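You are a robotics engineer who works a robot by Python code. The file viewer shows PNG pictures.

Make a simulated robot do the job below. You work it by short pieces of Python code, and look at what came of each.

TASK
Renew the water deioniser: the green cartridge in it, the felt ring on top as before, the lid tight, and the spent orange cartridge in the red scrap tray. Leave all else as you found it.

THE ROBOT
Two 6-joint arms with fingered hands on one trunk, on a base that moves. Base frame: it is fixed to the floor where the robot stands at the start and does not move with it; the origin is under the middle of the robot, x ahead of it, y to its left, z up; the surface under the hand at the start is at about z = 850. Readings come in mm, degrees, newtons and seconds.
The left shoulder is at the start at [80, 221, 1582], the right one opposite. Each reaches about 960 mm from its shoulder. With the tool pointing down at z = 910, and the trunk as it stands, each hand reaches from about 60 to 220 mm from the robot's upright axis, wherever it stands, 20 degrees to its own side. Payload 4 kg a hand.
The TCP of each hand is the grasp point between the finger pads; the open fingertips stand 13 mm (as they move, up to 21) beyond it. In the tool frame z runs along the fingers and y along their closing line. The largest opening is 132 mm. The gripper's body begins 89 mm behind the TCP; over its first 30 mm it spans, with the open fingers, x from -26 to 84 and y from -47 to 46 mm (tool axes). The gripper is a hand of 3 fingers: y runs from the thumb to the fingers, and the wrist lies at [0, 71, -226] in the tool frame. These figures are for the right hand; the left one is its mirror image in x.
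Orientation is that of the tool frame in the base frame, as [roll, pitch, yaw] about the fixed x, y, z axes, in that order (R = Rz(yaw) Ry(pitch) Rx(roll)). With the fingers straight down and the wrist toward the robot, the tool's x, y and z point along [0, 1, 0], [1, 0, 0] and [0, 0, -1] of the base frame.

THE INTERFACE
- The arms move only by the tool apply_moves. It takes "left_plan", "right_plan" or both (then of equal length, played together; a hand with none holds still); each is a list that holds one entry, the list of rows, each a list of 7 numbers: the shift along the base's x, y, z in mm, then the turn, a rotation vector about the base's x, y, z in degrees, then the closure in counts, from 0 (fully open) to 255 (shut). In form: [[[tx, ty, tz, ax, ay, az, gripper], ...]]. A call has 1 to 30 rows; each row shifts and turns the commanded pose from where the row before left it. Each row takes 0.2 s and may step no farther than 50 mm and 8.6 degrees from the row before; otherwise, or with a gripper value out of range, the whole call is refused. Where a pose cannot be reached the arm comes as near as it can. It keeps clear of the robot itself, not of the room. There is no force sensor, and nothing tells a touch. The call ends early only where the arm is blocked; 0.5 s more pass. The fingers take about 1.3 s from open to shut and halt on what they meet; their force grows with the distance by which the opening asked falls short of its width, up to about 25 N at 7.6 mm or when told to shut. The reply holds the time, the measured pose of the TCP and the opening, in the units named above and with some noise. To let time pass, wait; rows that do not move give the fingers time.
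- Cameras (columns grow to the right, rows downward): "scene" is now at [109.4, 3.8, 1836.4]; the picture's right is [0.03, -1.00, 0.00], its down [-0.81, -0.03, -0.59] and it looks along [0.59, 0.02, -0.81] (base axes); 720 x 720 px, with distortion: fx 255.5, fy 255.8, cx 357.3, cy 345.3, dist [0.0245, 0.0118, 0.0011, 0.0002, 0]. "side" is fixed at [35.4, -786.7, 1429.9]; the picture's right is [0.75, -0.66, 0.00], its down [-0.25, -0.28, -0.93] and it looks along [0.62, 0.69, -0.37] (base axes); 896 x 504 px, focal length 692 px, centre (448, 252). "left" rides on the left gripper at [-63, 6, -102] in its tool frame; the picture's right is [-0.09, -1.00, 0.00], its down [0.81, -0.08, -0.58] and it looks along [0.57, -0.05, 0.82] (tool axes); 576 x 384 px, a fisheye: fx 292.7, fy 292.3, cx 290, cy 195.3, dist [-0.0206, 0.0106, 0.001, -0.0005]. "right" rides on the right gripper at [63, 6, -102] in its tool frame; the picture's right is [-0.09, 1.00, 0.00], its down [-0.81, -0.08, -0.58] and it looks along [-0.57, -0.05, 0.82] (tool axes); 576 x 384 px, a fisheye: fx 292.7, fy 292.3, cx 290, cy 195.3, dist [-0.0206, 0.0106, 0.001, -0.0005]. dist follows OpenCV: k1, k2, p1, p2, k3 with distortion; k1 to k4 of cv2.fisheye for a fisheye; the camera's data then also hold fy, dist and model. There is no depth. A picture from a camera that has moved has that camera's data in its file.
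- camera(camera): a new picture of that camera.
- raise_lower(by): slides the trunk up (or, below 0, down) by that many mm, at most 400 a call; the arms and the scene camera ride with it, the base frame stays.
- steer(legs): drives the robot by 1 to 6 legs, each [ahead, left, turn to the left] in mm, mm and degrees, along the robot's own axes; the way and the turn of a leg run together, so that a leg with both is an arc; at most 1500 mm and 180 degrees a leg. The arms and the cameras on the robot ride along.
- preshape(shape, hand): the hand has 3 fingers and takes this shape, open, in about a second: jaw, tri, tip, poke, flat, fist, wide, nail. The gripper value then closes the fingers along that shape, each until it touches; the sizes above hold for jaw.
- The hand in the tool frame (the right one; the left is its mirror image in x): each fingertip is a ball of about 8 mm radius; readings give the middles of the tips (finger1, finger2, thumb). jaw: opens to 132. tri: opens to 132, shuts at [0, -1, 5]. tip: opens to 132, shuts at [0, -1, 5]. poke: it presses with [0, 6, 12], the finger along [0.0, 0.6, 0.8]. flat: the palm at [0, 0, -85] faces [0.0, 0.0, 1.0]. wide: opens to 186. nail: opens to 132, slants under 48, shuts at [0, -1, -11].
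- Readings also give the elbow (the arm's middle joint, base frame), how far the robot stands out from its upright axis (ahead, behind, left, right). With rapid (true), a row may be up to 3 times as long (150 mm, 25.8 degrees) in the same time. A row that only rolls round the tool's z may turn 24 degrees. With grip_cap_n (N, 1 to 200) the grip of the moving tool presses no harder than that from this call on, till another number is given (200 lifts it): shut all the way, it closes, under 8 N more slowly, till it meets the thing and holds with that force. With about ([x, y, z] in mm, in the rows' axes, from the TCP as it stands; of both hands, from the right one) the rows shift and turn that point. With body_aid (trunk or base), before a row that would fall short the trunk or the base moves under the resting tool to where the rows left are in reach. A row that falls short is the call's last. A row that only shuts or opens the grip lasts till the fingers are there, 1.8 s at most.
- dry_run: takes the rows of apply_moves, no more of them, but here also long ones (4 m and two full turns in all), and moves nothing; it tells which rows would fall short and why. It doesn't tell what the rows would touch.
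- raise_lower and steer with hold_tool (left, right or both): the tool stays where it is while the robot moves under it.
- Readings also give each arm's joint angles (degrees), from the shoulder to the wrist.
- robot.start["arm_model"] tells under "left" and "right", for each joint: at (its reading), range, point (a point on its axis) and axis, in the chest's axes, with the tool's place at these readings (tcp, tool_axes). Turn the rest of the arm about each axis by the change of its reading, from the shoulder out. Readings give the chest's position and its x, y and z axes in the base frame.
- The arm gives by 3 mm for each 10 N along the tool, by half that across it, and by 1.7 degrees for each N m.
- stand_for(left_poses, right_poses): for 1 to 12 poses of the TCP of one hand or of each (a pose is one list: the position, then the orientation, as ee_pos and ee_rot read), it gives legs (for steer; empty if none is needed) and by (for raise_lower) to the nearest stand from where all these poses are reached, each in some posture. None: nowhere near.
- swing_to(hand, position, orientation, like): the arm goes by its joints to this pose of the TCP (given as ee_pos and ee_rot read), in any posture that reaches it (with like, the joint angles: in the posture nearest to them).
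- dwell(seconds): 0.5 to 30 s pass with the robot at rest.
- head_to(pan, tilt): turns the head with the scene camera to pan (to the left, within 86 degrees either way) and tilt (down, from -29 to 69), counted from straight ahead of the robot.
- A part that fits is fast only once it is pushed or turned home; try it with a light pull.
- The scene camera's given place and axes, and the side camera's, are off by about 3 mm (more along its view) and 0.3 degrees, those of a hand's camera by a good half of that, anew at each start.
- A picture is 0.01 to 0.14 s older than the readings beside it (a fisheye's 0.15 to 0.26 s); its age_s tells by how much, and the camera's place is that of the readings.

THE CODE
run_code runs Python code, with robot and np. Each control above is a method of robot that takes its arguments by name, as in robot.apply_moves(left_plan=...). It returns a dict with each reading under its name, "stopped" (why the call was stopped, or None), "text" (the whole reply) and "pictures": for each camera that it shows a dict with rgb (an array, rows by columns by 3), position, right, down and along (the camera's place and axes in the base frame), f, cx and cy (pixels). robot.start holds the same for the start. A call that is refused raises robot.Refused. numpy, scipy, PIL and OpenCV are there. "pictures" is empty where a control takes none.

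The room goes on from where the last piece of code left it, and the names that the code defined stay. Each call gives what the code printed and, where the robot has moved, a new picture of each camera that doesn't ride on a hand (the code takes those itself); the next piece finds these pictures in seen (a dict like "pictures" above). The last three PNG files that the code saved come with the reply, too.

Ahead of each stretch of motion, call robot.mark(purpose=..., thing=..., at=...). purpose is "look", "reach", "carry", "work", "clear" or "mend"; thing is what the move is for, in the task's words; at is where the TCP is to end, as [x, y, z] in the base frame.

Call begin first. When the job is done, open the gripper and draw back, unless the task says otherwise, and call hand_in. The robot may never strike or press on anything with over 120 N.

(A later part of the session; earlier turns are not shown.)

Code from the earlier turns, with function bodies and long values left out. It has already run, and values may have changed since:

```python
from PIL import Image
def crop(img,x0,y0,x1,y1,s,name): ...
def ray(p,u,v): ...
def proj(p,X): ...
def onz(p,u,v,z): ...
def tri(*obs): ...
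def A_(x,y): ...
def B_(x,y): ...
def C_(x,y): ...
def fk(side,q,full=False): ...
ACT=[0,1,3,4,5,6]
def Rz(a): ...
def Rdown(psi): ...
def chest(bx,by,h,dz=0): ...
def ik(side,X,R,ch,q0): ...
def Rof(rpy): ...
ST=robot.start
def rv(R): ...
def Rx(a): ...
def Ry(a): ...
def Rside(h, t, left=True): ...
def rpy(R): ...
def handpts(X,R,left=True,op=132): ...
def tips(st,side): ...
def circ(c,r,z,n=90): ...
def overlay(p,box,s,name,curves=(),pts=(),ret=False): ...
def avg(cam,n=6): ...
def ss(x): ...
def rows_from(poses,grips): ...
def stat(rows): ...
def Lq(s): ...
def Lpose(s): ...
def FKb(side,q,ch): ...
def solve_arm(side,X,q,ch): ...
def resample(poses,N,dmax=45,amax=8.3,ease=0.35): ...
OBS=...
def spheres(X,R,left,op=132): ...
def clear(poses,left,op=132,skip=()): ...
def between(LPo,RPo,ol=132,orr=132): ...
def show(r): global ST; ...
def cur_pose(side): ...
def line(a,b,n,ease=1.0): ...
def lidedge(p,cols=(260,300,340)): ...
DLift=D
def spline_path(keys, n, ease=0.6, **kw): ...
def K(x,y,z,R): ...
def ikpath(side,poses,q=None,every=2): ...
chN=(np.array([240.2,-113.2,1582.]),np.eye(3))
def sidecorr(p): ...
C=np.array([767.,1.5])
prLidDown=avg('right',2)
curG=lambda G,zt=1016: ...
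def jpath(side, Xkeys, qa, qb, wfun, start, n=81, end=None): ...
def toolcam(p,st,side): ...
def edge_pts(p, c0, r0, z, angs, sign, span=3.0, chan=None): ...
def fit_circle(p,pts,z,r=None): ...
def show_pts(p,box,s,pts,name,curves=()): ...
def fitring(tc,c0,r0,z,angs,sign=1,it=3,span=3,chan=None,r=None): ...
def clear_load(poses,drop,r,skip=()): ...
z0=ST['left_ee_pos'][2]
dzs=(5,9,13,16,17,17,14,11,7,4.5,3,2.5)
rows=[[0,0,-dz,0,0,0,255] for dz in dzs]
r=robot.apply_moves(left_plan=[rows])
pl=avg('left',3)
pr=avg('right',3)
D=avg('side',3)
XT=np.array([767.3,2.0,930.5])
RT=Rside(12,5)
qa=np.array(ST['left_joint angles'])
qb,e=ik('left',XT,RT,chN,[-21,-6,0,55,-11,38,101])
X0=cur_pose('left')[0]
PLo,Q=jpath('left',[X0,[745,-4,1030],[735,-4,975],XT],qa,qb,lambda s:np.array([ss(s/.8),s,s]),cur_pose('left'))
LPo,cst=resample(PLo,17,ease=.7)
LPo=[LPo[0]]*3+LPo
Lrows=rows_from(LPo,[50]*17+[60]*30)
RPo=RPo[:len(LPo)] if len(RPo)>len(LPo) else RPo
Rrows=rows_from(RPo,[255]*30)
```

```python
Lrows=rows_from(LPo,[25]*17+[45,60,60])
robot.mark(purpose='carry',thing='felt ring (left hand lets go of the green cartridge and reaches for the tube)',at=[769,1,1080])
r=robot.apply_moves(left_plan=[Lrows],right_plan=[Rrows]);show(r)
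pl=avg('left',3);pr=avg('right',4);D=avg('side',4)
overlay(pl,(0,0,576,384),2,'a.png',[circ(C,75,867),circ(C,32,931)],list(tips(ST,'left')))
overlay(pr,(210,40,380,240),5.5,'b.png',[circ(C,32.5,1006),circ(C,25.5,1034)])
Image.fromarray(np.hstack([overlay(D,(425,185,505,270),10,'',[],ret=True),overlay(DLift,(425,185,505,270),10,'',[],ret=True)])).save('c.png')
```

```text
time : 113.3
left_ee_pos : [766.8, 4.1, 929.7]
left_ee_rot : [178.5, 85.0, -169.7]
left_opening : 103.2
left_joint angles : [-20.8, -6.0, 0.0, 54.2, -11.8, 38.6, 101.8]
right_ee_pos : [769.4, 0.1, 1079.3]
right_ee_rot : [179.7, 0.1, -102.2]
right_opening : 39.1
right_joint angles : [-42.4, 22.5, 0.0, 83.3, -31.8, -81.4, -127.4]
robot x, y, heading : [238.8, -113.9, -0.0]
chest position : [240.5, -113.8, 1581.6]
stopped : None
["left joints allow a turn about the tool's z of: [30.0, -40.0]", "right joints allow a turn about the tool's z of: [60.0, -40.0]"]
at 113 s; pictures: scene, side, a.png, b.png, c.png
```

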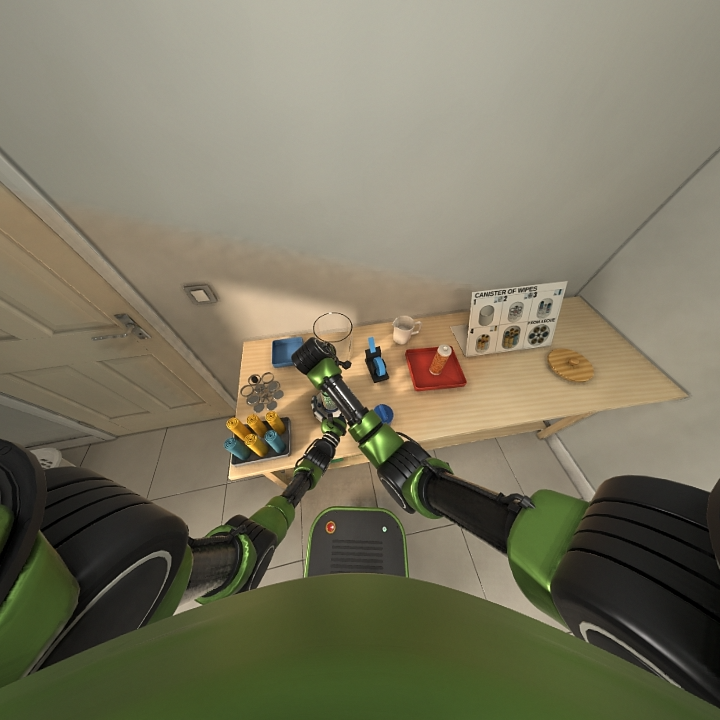

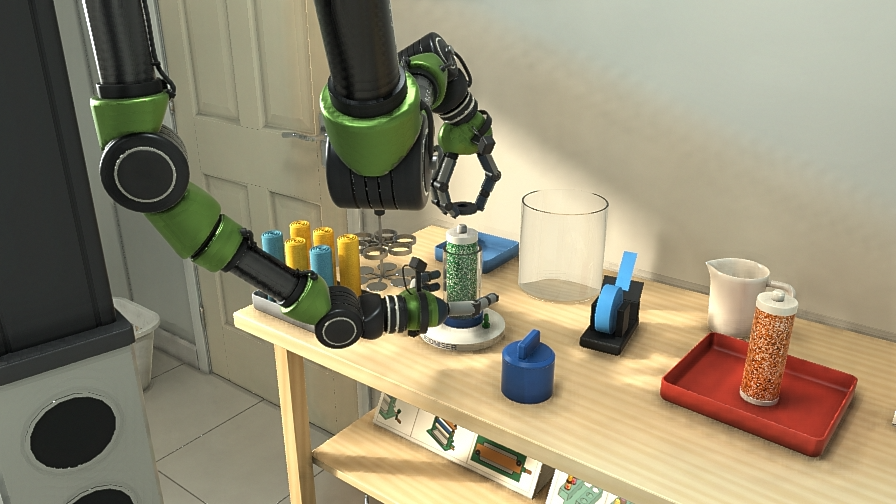

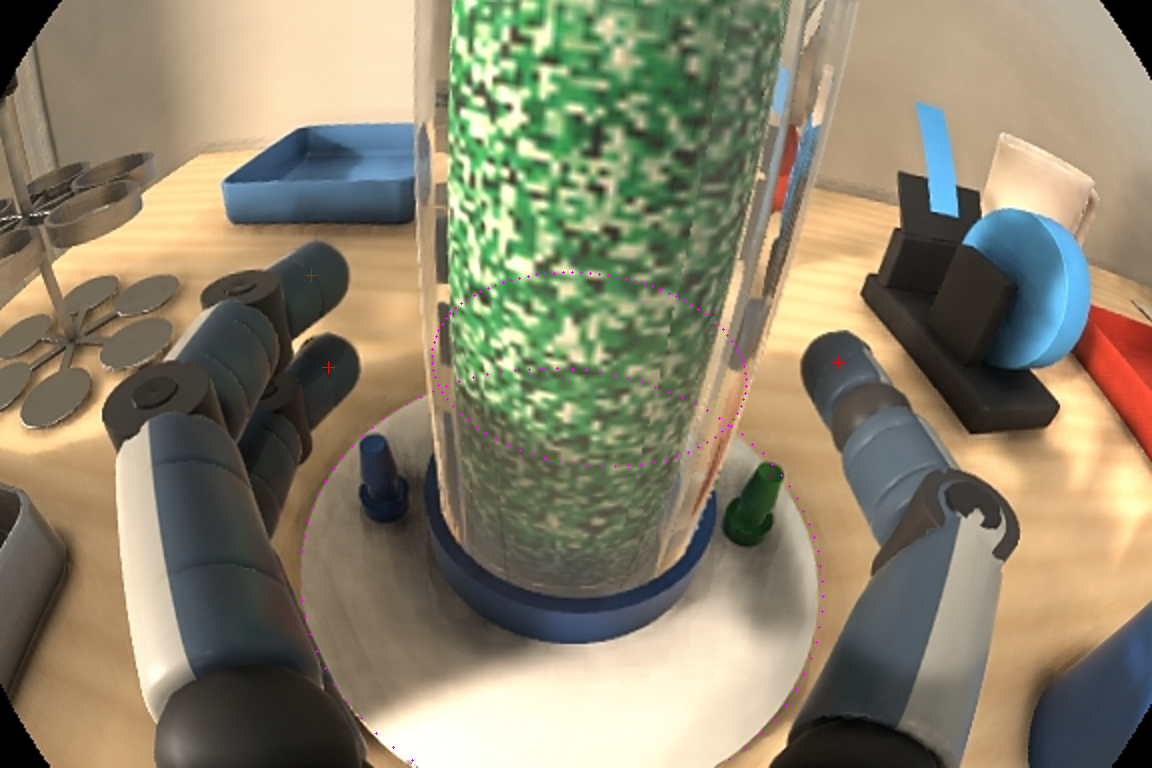

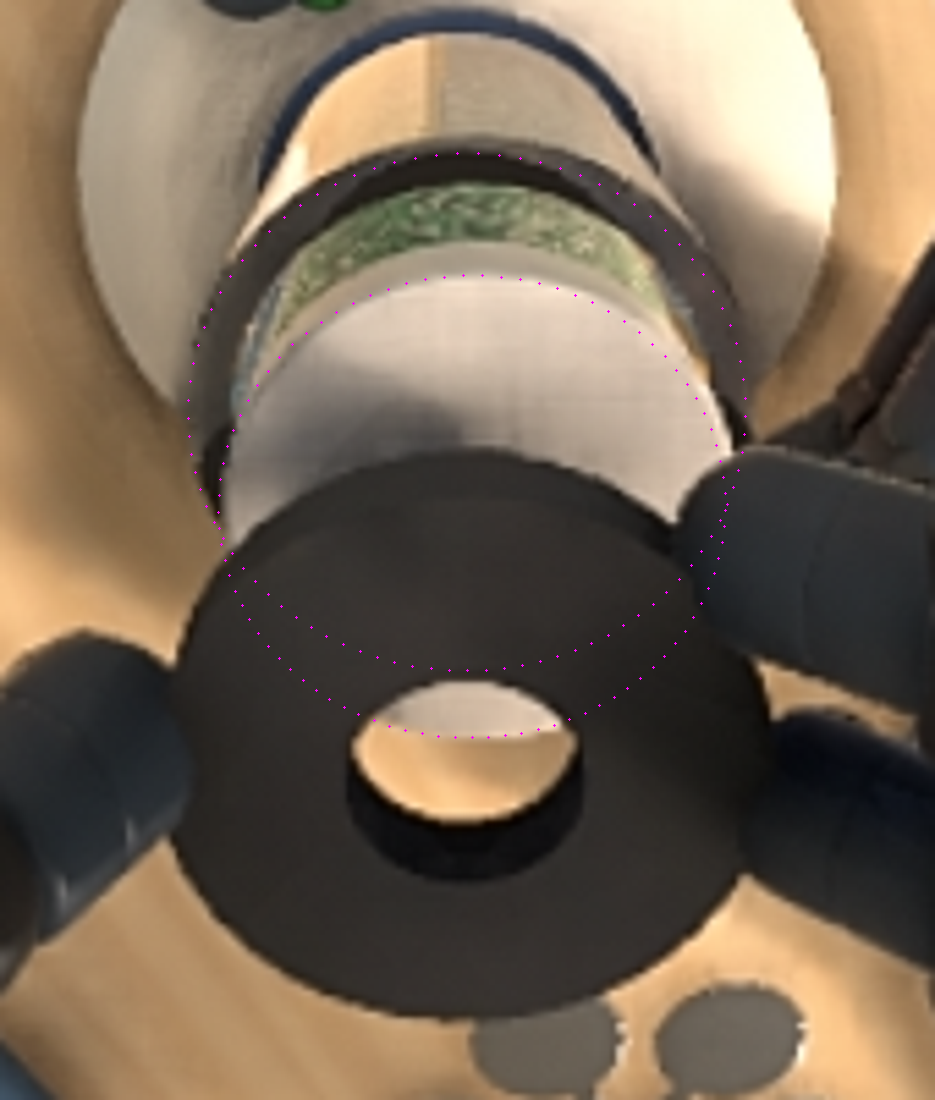

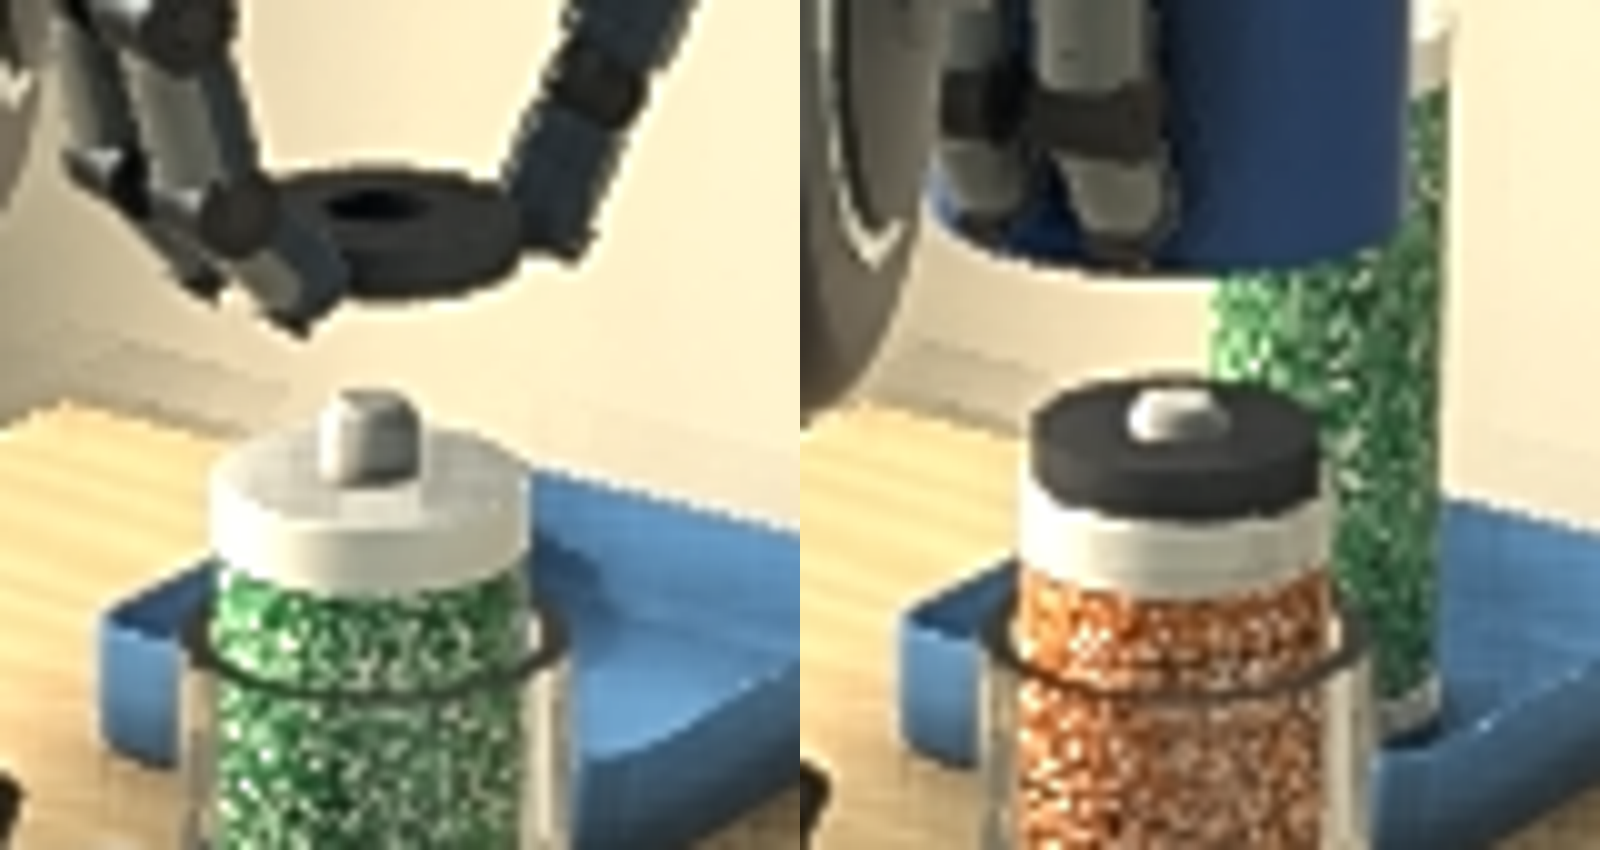

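```python
prRH=pr;STRH=ST
XR_,RR_=cur_pose('right');tc=toolcam(pr,ST,'right')
e,w,res=fitring(tc,(-3,3),24.3,2,np.arange(180-60,180+61,4),span=2.5)
print('ring outer top',[(z,fit_circle(tc,e,z)) for z in (0,1,2,3,4)])
# hole: near arc of the upper edge (bright inside), far arc of the lower edge
eh1,w1,_=fitring(tc,(-3,3),9.2,2,np.arange(-55,56,8),sign=-1,span=1.5)
print('hole upper',[(z,fit_circle(tc,eh1,z)) for z in (1,2,3)])
eh2,w2,_=fitring(tc,(-3,3),9.2,10,np.arange(180-55,180+56,8),sign=-1,span=2)
print('hole lower',[(z,fit_circle(tc,eh2,z,w1[2])) for z in (9,10,11)])
eb,wb,_=fitring(tc,(-3,3),24.3,10,np.arange(-45,40,5),span=2.5)
print('ring outer bottom',[(z,fit_circle(tc,eb,z,24.3)) for z in (9,10,11)])
zc=XR_[2]-1034
ec=np.r_[edge_pts(tc,(-1,3.5),25.5,zc,np.arange(-35,36,5),-1,span=1.5),edge_pts(tc,(-1,3.5),25.5,zc,np.r_[np.arange(70,90,4),np.arange(-95,-72,4),np.arange(170,195,4)],-1,span=1.5,chan=lambda g:g[...,2])]
print('cap',[(z,fit_circle(tc,ec,z)) for z in (zc-2,zc-1,zc,zc+1,zc+2)])
show_pts(tc,(220,70,380,240),6,np.r_[e,eh1,eh2,eb,ec],'a.png');
```

```text
ring outer top [(0, (array([-3.03,  0.99, 24.09]), 0.1)), (1, (array([-3.67,  0.95, 24.32]), 0.1)), (2, (array([-4.3 ,  0.9 , 24.55]), 0.1)), (3, (array([-4.94,  0.86, 24.78]), 0.1)), (4, (array([-5.57,  0.81, 25.01]), 0.1))]
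hole upper [(1, (array([-8.14,  3.35, 13.7 ]), 0.38)), (2, (array([-8.82,  3.33, 13.83]), 0.39)), (3, (array([-9.49,  3.31, 13.95]), 0.39))]
code35:23: RuntimeWarning: Mean of empty slice.
  s=least_squares(f,[*XY.mean(0),24],loss='soft_l1',f_scale=.2);return s.x.round(2),float(np.median(np.abs(s.fun)).round(2))
numpy/_core/_methods.py:144: RuntimeWarning: invalid value encountered in scalar divide
  ret = ret.dtype.type(ret / rcount)
Traceback (most recent call last):
  File "code47", line 9, in <module>
    eh2,w2,_=fitring(tc,(-3,3),9.2,10,np.arange(180-55,180+56,8),sign=-1,span=2)
             ~~~~~~~^^^^^^^^^^^^^^^^^^^^^^^^^^^^^^^^^^^^^^^^^^^^^^^^^^^^^^^^^^^^
  File "code37", line 5, in fitring
    e=edge_pts(tc,c0,r0,z,angs,sign,span=span,chan=chan);w,res=fit_circle(tc,e,z,r);c0=w[:2];r0=w[2] if r is None else r
                                                               ~~~~~~~~~~^^^^^^^^^^
  File "code35", line 23, in fit_circle
    s=least_squares(f,[*XY.mean(0),24],loss='soft_l1',f_scale=.2);return s.x.round(2),float(np.median(np.abs(s.fun)).round(2))
                      ^^^^^^^^^^^^^^^^
TypeError: Value after * must be an iterable, not numpy.float64
at 113 s; pictures: none, as the robot has not moved
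```

```python
eb=edge_pts(tc,(-3.5,1),24.3,9.5,np.arange(-50,36,5),1,span=2.5)
print('ring outer bottom',[(z,fit_circle(tc,eb,z,24.3)) for z in (8,9,10,11)])
zc=XR_[2]-1034
ec=np.r_[edge_pts(tc,(-1,3.2),25.5,zc,np.arange(-35,36,5),-1,span=1.2),edge_pts(tc,(-1,3.2),25.5,zc,np.r_[np.arange(70,85,4),np.arange(-95,-75,4),np.arange(170,195,4)],-1,span=1.5,chan=lambda g:g[...,2])]
print('cap',[(round(z,1),fit_circle(tc,ec,z)) for z in (zc-2,zc-1,zc,zc+1,zc+2)])
show_pts(tc,(220,70,380,240),6,np.r_[e,eb,ec],'a.png',[circ((-3.7,1),9.3,1,40),circ((-3.7,1),9.3,9,40),circ((-3.7,1),24.3,1,60)]);
print(RR_)
```

```text
ring outer bottom [(8, (array([41.45, -4.86, 24.  ]), 3.02)), (9, (array([41.02, -4.92, 24.  ]), 3.06)), (10, (array([40.6 , -4.98, 24.  ]), 3.1)), (11, (array([40.18, -5.04, 24.  ]), 3.14))]
cap [(np.float64(43.3), (array([-0.03,  3.56, 25.24]), 0.12)), (np.float64(44.3), (array([-0.46,  3.55, 25.42]), 0.12)), (np.float64(45.3), (array([-0.88,  3.54, 25.59]), 0.12)), (np.float64(46.3), (array([-1.31,  3.52, 25.76]), 0.12)), (np.float64(47.3), (array([-1.74,  3.51, 25.93]), 0.12))]
[[-0.21 -0.98 -0.  ]
 [-0.98  0.21  0.  ]
 [-0.    0.01 -1.  ]]
at 113 s; pictures: a.png
```

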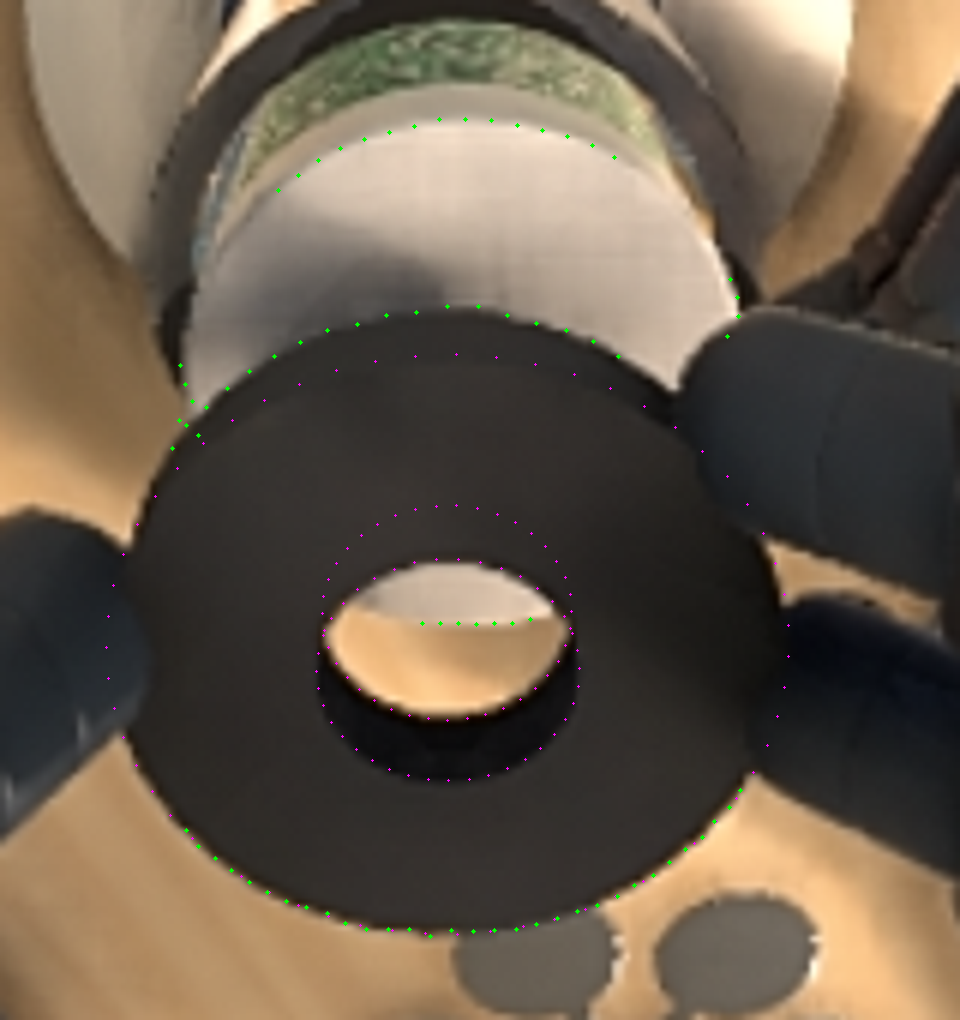

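```python
rows=[[-1.5,-1.1,-5,0,0,0,255],[-1.5,-1.2,-8,0,0,0,255],[0,0,-6,0,0,0,255],[0,0,-4,0,0,0,255],[0,0,-4,0,0,0,255],[0,0,-4,0,0,0,255],[0,0,-3,0,0,0,255],[0,0,-1.8,0,0,0,255]]
robot.mark(purpose='carry',thing='felt ring onto the green cartridge',at=[766.4,-2.2,1043.5])
r=robot.apply_moves(right_plan=[rows]);show(r)
pr=avg('right',3);D=avg('side',4)
overlay(pr,(210,40,380,240),5.5,'b.png',[])
Image.fromarray(np.hstack([overlay(D,(425,185,505,270),10,'',[],ret=True),overlay(DLift,(425,185,505,270),10,'',[],ret=True)])).save('c.png')
```

```text
time : 115.5
left_ee_pos : [766.5, 3.9, 929.8]
left_ee_rot : [178.5, 85.0, -169.7]
left_opening : 103.2
left_joint angles : [-20.8, -6.0, 0.0, 54.2, -11.8, 38.6, 101.8]
right_ee_pos : [766.2, -2.2, 1045.7]
right_ee_rot : [179.6, 0.1, -102.2]
right_opening : 39.3
right_joint angles : [-42.4, 21.2, 0.0, 79.4, -32.2, -77.0, -124.7]
robot x, y, heading : [238.8, -113.9, -0.0]
chest position : [239.4, -113.9, 1582.6]
stopped : None
["right joints allow a turn about the tool's z of: [70.0, -40.0]"]
at 116 s; pictures: scene, side, b.png, c.png
```

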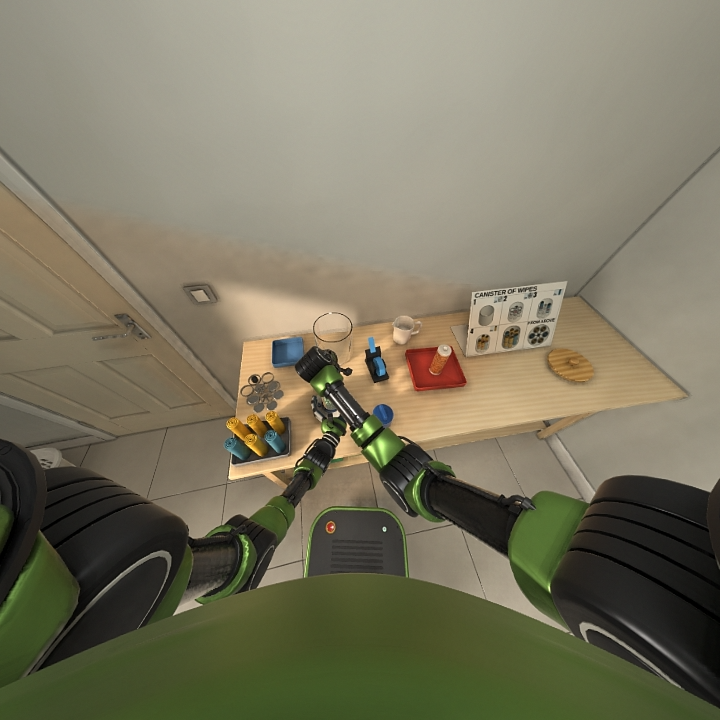

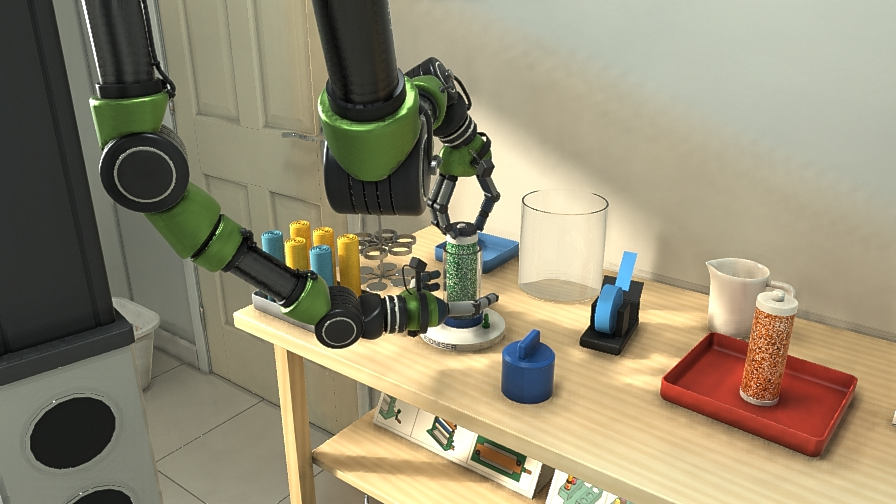

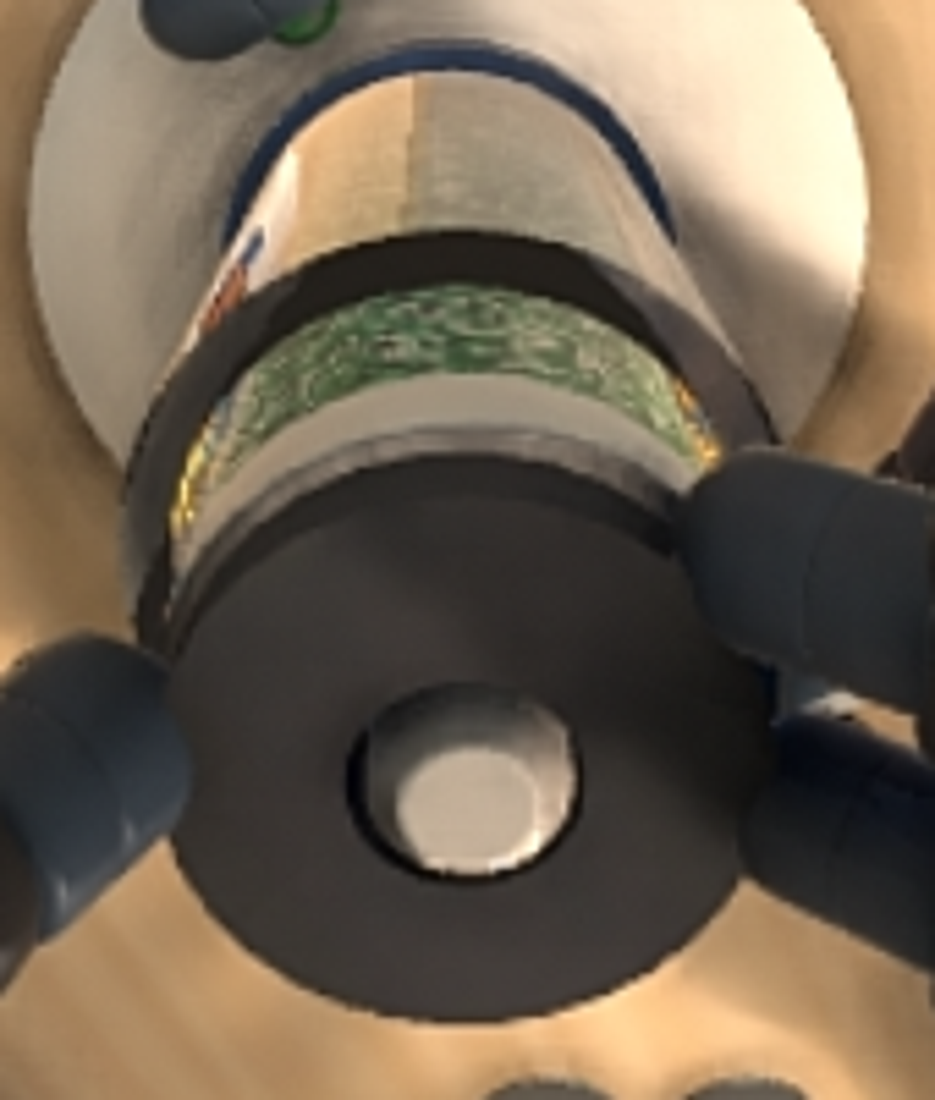

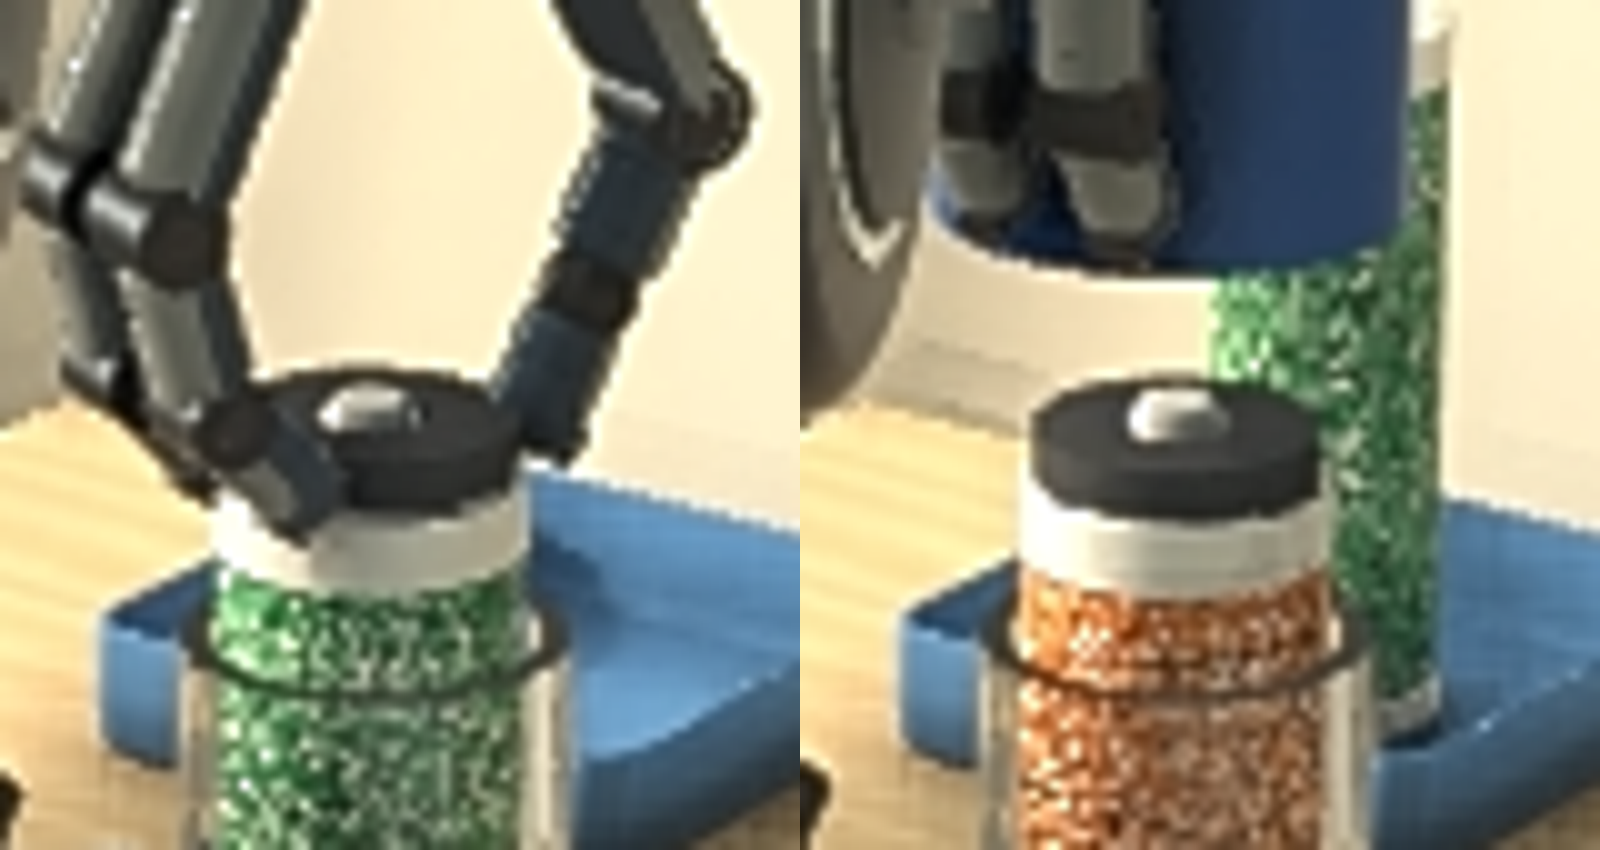

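```python
robot.mark(purpose='clear',thing='felt ring (let go)',at=[766,-2,1045])
r=robot.apply_moves(left_plan=[[[.2,-.6,0,0,0,0,100],[.1,-.5,0,0,0,0,110],[0,0,0,0,0,0,125]]],right_plan=[[[0,0,-.5,0,0,0,255],[0,0,0,0,0,0,130],[0,0,0,0,0,0,115]]]);ST=r
prRel=avg('right',2)
LID=np.array([715.3,-200.8])
RPo=spline_path([cur_pose('right'),K(766,-4,1085,Rdown(168)),K(*LID,1060,Rdown(168)),K(*LID,985,Rdown(168)),K(*LID,870,Rdown(168))],17,round=14)
Rrows=rows_from(RPo,[100,90,75,60]+[60]*11+[70,70]);print(stat(Rrows),clear(RPo,False,95),between([cur_pose('left')]*len(RPo),RPo,60,100))
print([p[0].round().tolist() for p in RPo])
Lrows=[[0,0,0,0,0,0,255]]*len(Rrows)
t=robot.dry_run(right_plan=[Rrows])['text'];print(t)
if t.startswith('every'):
    robot.mark(purpose='reach',thing='lid (left hand grips the tube)',at=[715,-201,870])
    r=robot.apply_moves(left_plan=[Lrows],right_plan=[Rrows],grip_cap_n=200);show(r)
    pr=avg('right',3);pl=avg('left',2)
    Image.fromarray(np.hstack([overlay(pr,(140,40,450,384),2.5,'',[],ret=True),overlay(prLidDown,(140,40,450,384),2.5,'',[],ret=True)])).save('a.png')
    overlay(prRel,(190,40,400,260),4,'b.png',[]);overlay(pl,(0,0,576,384),2,'c.png',[])
```

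```text
(17, np.float64(31.3), np.float64(0.1)) [('lid', (-12, 17)), ('table', (4, 17)), ('cart', (21, 0)), ('deion', (30, 0)), ('nub', (37, 0))] (23, 0)
[[767.0, -2.0, 1046.0], [767.0, -2.0, 1058.0], [765.0, -7.0, 1073.0], [761.0, -25.0, 1082.0], [755.0, -48.0, 1079.0], [748.0, -73.0, 1076.0], [741.0, -101.0, 1073.0], [733.0, -130.0, 1069.0], [726.0, -160.0, 1065.0], [718.0, -190.0, 1057.0], [715.0, -201.0, 1030.0], [715.0, -201.0, 999.0], [715.0, -201.0, 970.0], [715.0, -201.0, 944.0], [715.0, -201.0, 920.0], [715.0, -201.0, 899.0], [715.0, -201.0, 882.0], [715.0, -201.0, 870.0]]
every row is in reach
right fingertips at the last pose, as now bent (base frame): [[669.0, -204.0, 863.0], [674.0, -181.0, 863.0], [759.0, -211.0, 864.0]]
time : 122.9
left_ee_pos : [767.1, 1.5, 929.4]
left_ee_rot : [178.8, 85.1, -169.1]
left_opening : 58.0
left_joint angles : [-21.1, -5.7, 0.0, 53.9, -11.0, 38.6, 101.2]
right_ee_pos : [715.8, -202.4, 868.5]
right_ee_rot : [-179.7, -0.2, -101.7]
right_opening : 97.1
right_joint angles : [-24.5, -0.8, 0.0, 78.3, -31.3, -47.6, -128.6]
robot x, y, heading : [238.8, -113.9, -0.0]
chest position : [239.4, -113.9, 1581.7]
stopped : None
["left joints allow a turn about the tool's z of: [30.0, -40.0]", "right joints allow a turn about the tool's z of: [320.0, -20.0]"]
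at 123 s; pictures: scene, side, a.png, b.png, c.png
```

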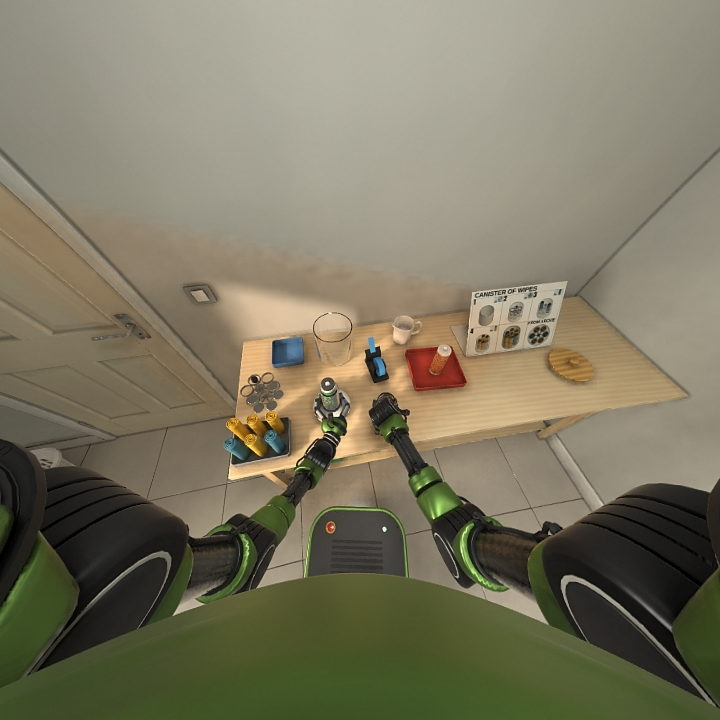

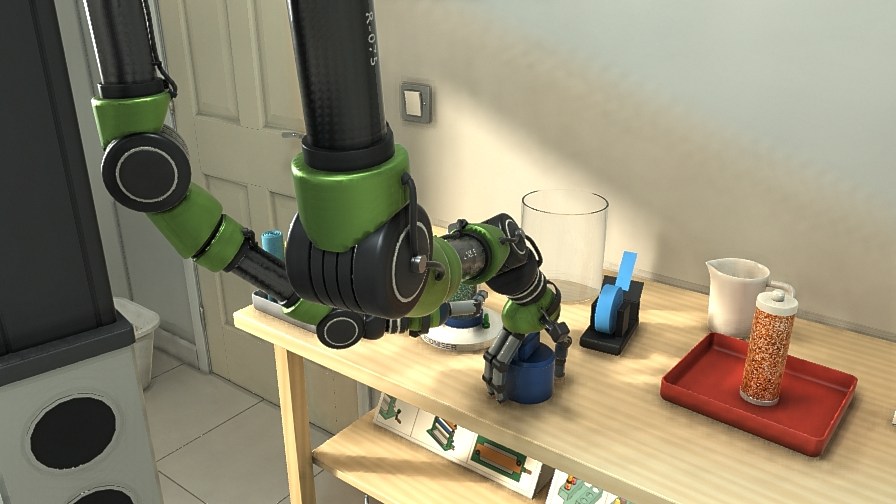

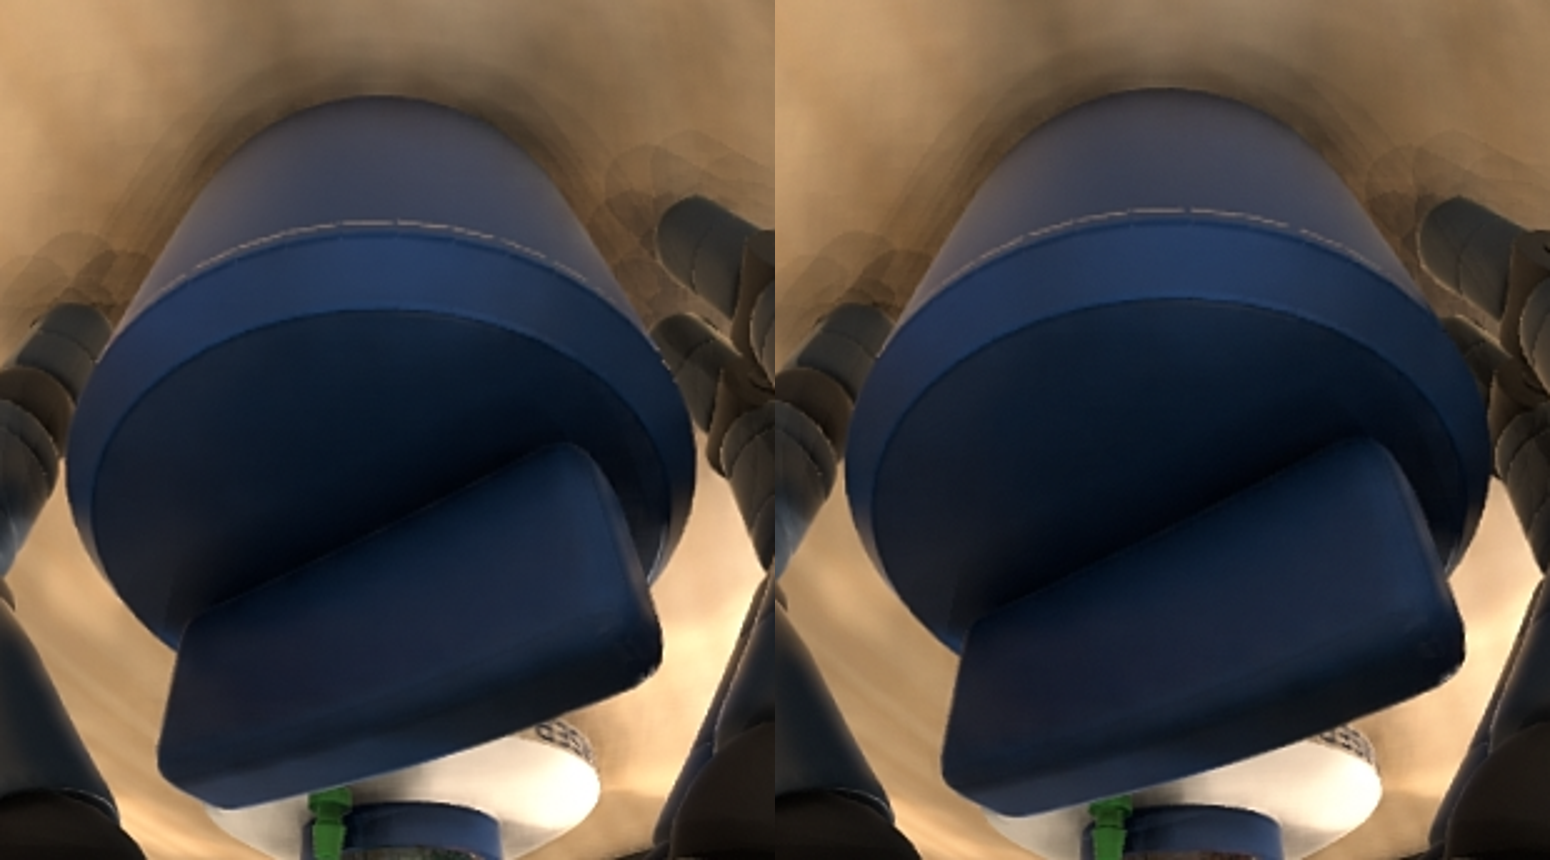

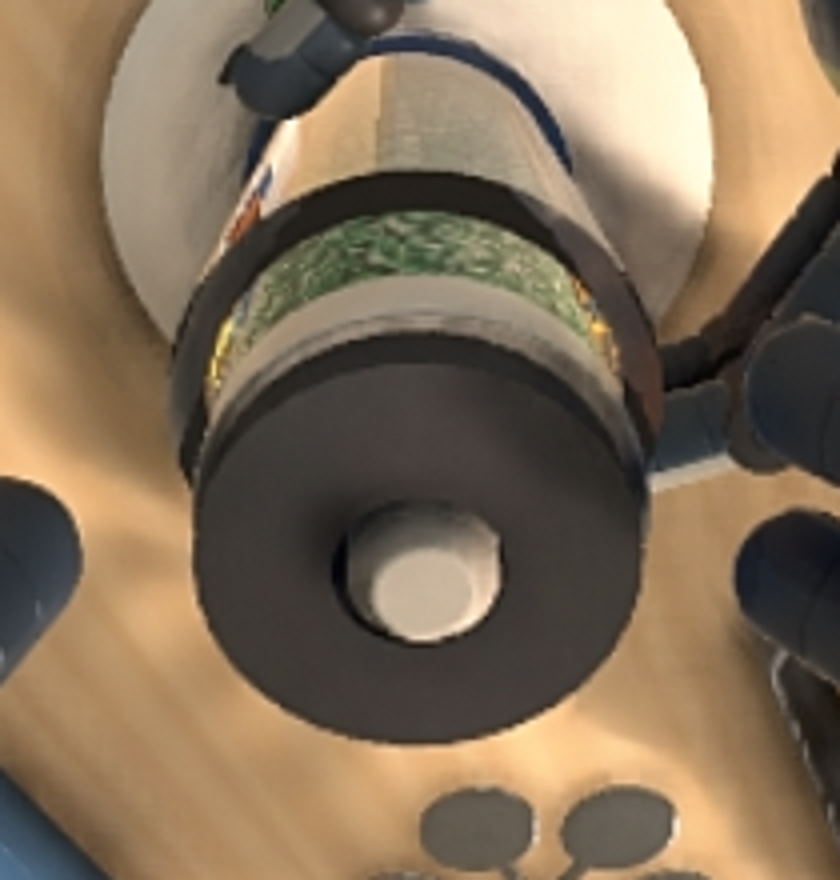

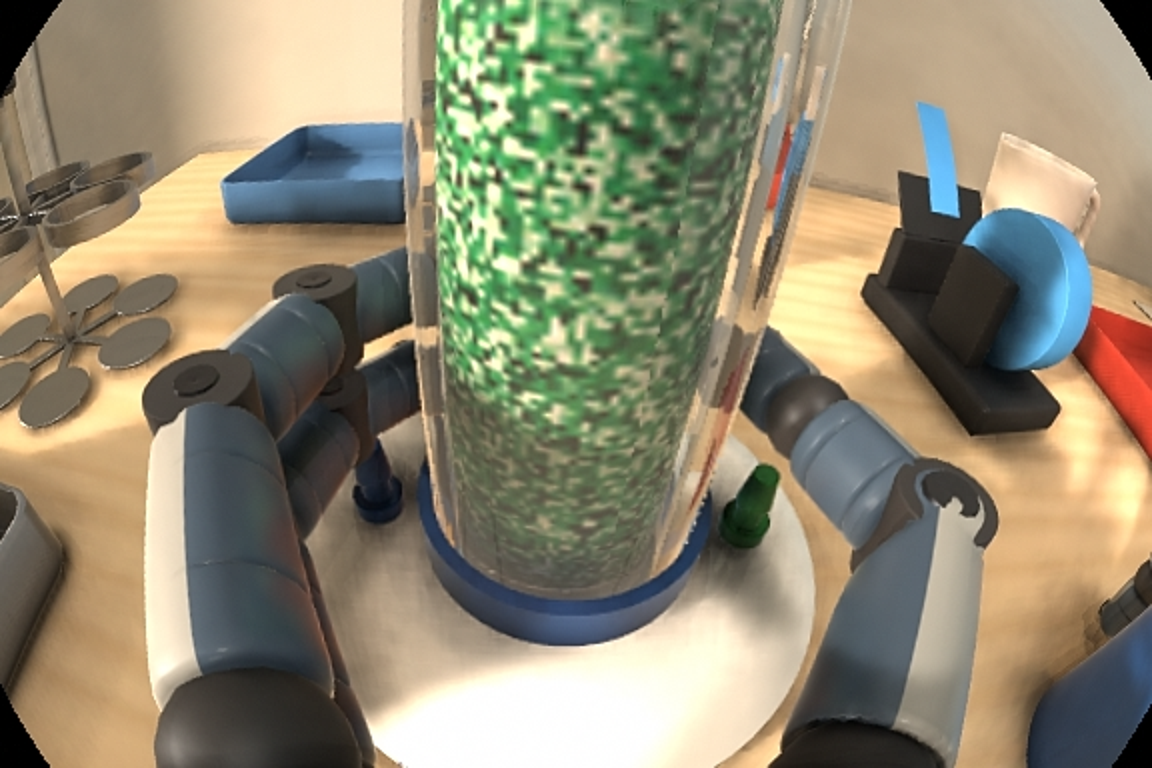

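```python
r=robot.apply_moves(right_plan=[[[.7,1.3,0,0,0,0,90],[0,0,0,0,0,0,90],[0,0,0,0,0,0,255]]]);show(r);print(r['right_fingertips'])
prLG=avg('right',2);STLG=ST
OBS.pop('lid',None)
if 65<r['right_opening']<72:
    X0,R0_=cur_pose('right')
    RPo=spline_path([(X0,R0_),K(X0[0],X0[1],1000,Rdown(170)),K(735,-130,1100,Rdown(183)),K(767.3,1.2,1095,Rdown(201))],16,round=16)+[K(767.3,1.2,1085,Rdown(201)),K(767.3,1.2,1078,Rdown(201))]
    Rrows=rows_from(RPo,[255]*30);print(stat(Rrows),clear(RPo,False,70),between([cur_pose('left')]*len(RPo),RPo,60,70),clear_load(RPo,20,39))
    t=robot.dry_run(right_plan=[Rrows])['text'];print(t)
    if t.startswith('every'):
        robot.mark(purpose='carry',thing='lid onto the deioniser',at=[767.3,1.2,1020])
        r=robot.apply_moves(right_plan=[Rrows]);show(r)
        pr=avg('right',4);D=avg('side',4)
        overlay(pr,(140,0,450,384),2.8,'a.png',[circ(C,75,867),circ(C,32.5,1006)]);overlay(sidecorr(D),(425,160,505,270),9,'b.png',[circ(C,32.5,1006),circ(C,38.5,1058.5),circ(C,38.5,1119)])
```

```text
time : 125.1
left_ee_pos : [767.1, 1.5, 929.4]
left_ee_rot : [178.8, 85.1, -169.1]
left_opening : 58.0
left_joint angles : [-21.1, -5.7, 0.0, 53.9, -11.0, 38.6, 101.2]
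right_ee_pos : [715.5, -199.8, 867.7]
right_ee_rot : [-179.8, -0.2, -101.7]
right_opening : 68.1
right_joint angles : [-24.7, -0.6, 0.0, 77.9, -31.4, -47.7, -128.4]
robot x, y, heading : [238.8, -113.9, -0.0]
chest position : [239.4, -114.0, 1581.8]
stopped : None
["right joints allow a turn about the tool's z of: [320.0, -20.0]"]
[[12.4, 43.3, 4.3], [-11.7, 45.0, 5.1], [0.7, -41.5, 3.5]]
(18, np.float64(31.1), np.float64(4.0)) [('table', (2, 0)), ('cart', (30, 18)), ('nub', (32, 18)), ('deion', (56, 18)), ('tape', (102, 0))] (56, 18) [('nub', (10, 18)), ('cart', (22, 18)), ('deion', (51, 18)), ('dbase', (93, 3))]
every row is in reach
right fingertips at the last pose, as now bent (base frame): [[731.0, -26.0, 1073.0], [721.0, -4.0, 1074.0], [806.0, 16.0, 1076.0]]
time : 129.4
left_ee_pos : [767.1, 1.5, 929.4]
left_ee_rot : [178.8, 85.1, -169.1]
left_opening : 58.0
left_joint angles : [-21.2, -5.8, 0.0, 54.0, -10.9, 38.6, 101.1]
right_ee_pos : [766.0, 0.5, 1078.1]
right_ee_rot : [-179.9, 0.2, -69.1]
right_opening : 68.0
right_joint angles : [-39.1, 18.2, 0.0, 89.4, -12.3, -69.1, -161.3]
robot x, y, heading : [238.8, -113.9, -0.0]
chest position : [240.7, -114.8, 1582.4]
stopped : None
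["right joints allow a turn about the tool's z of: [100.0, -10.0]"]
at 129 s; pictures: scene, side, a.png, b.png
```

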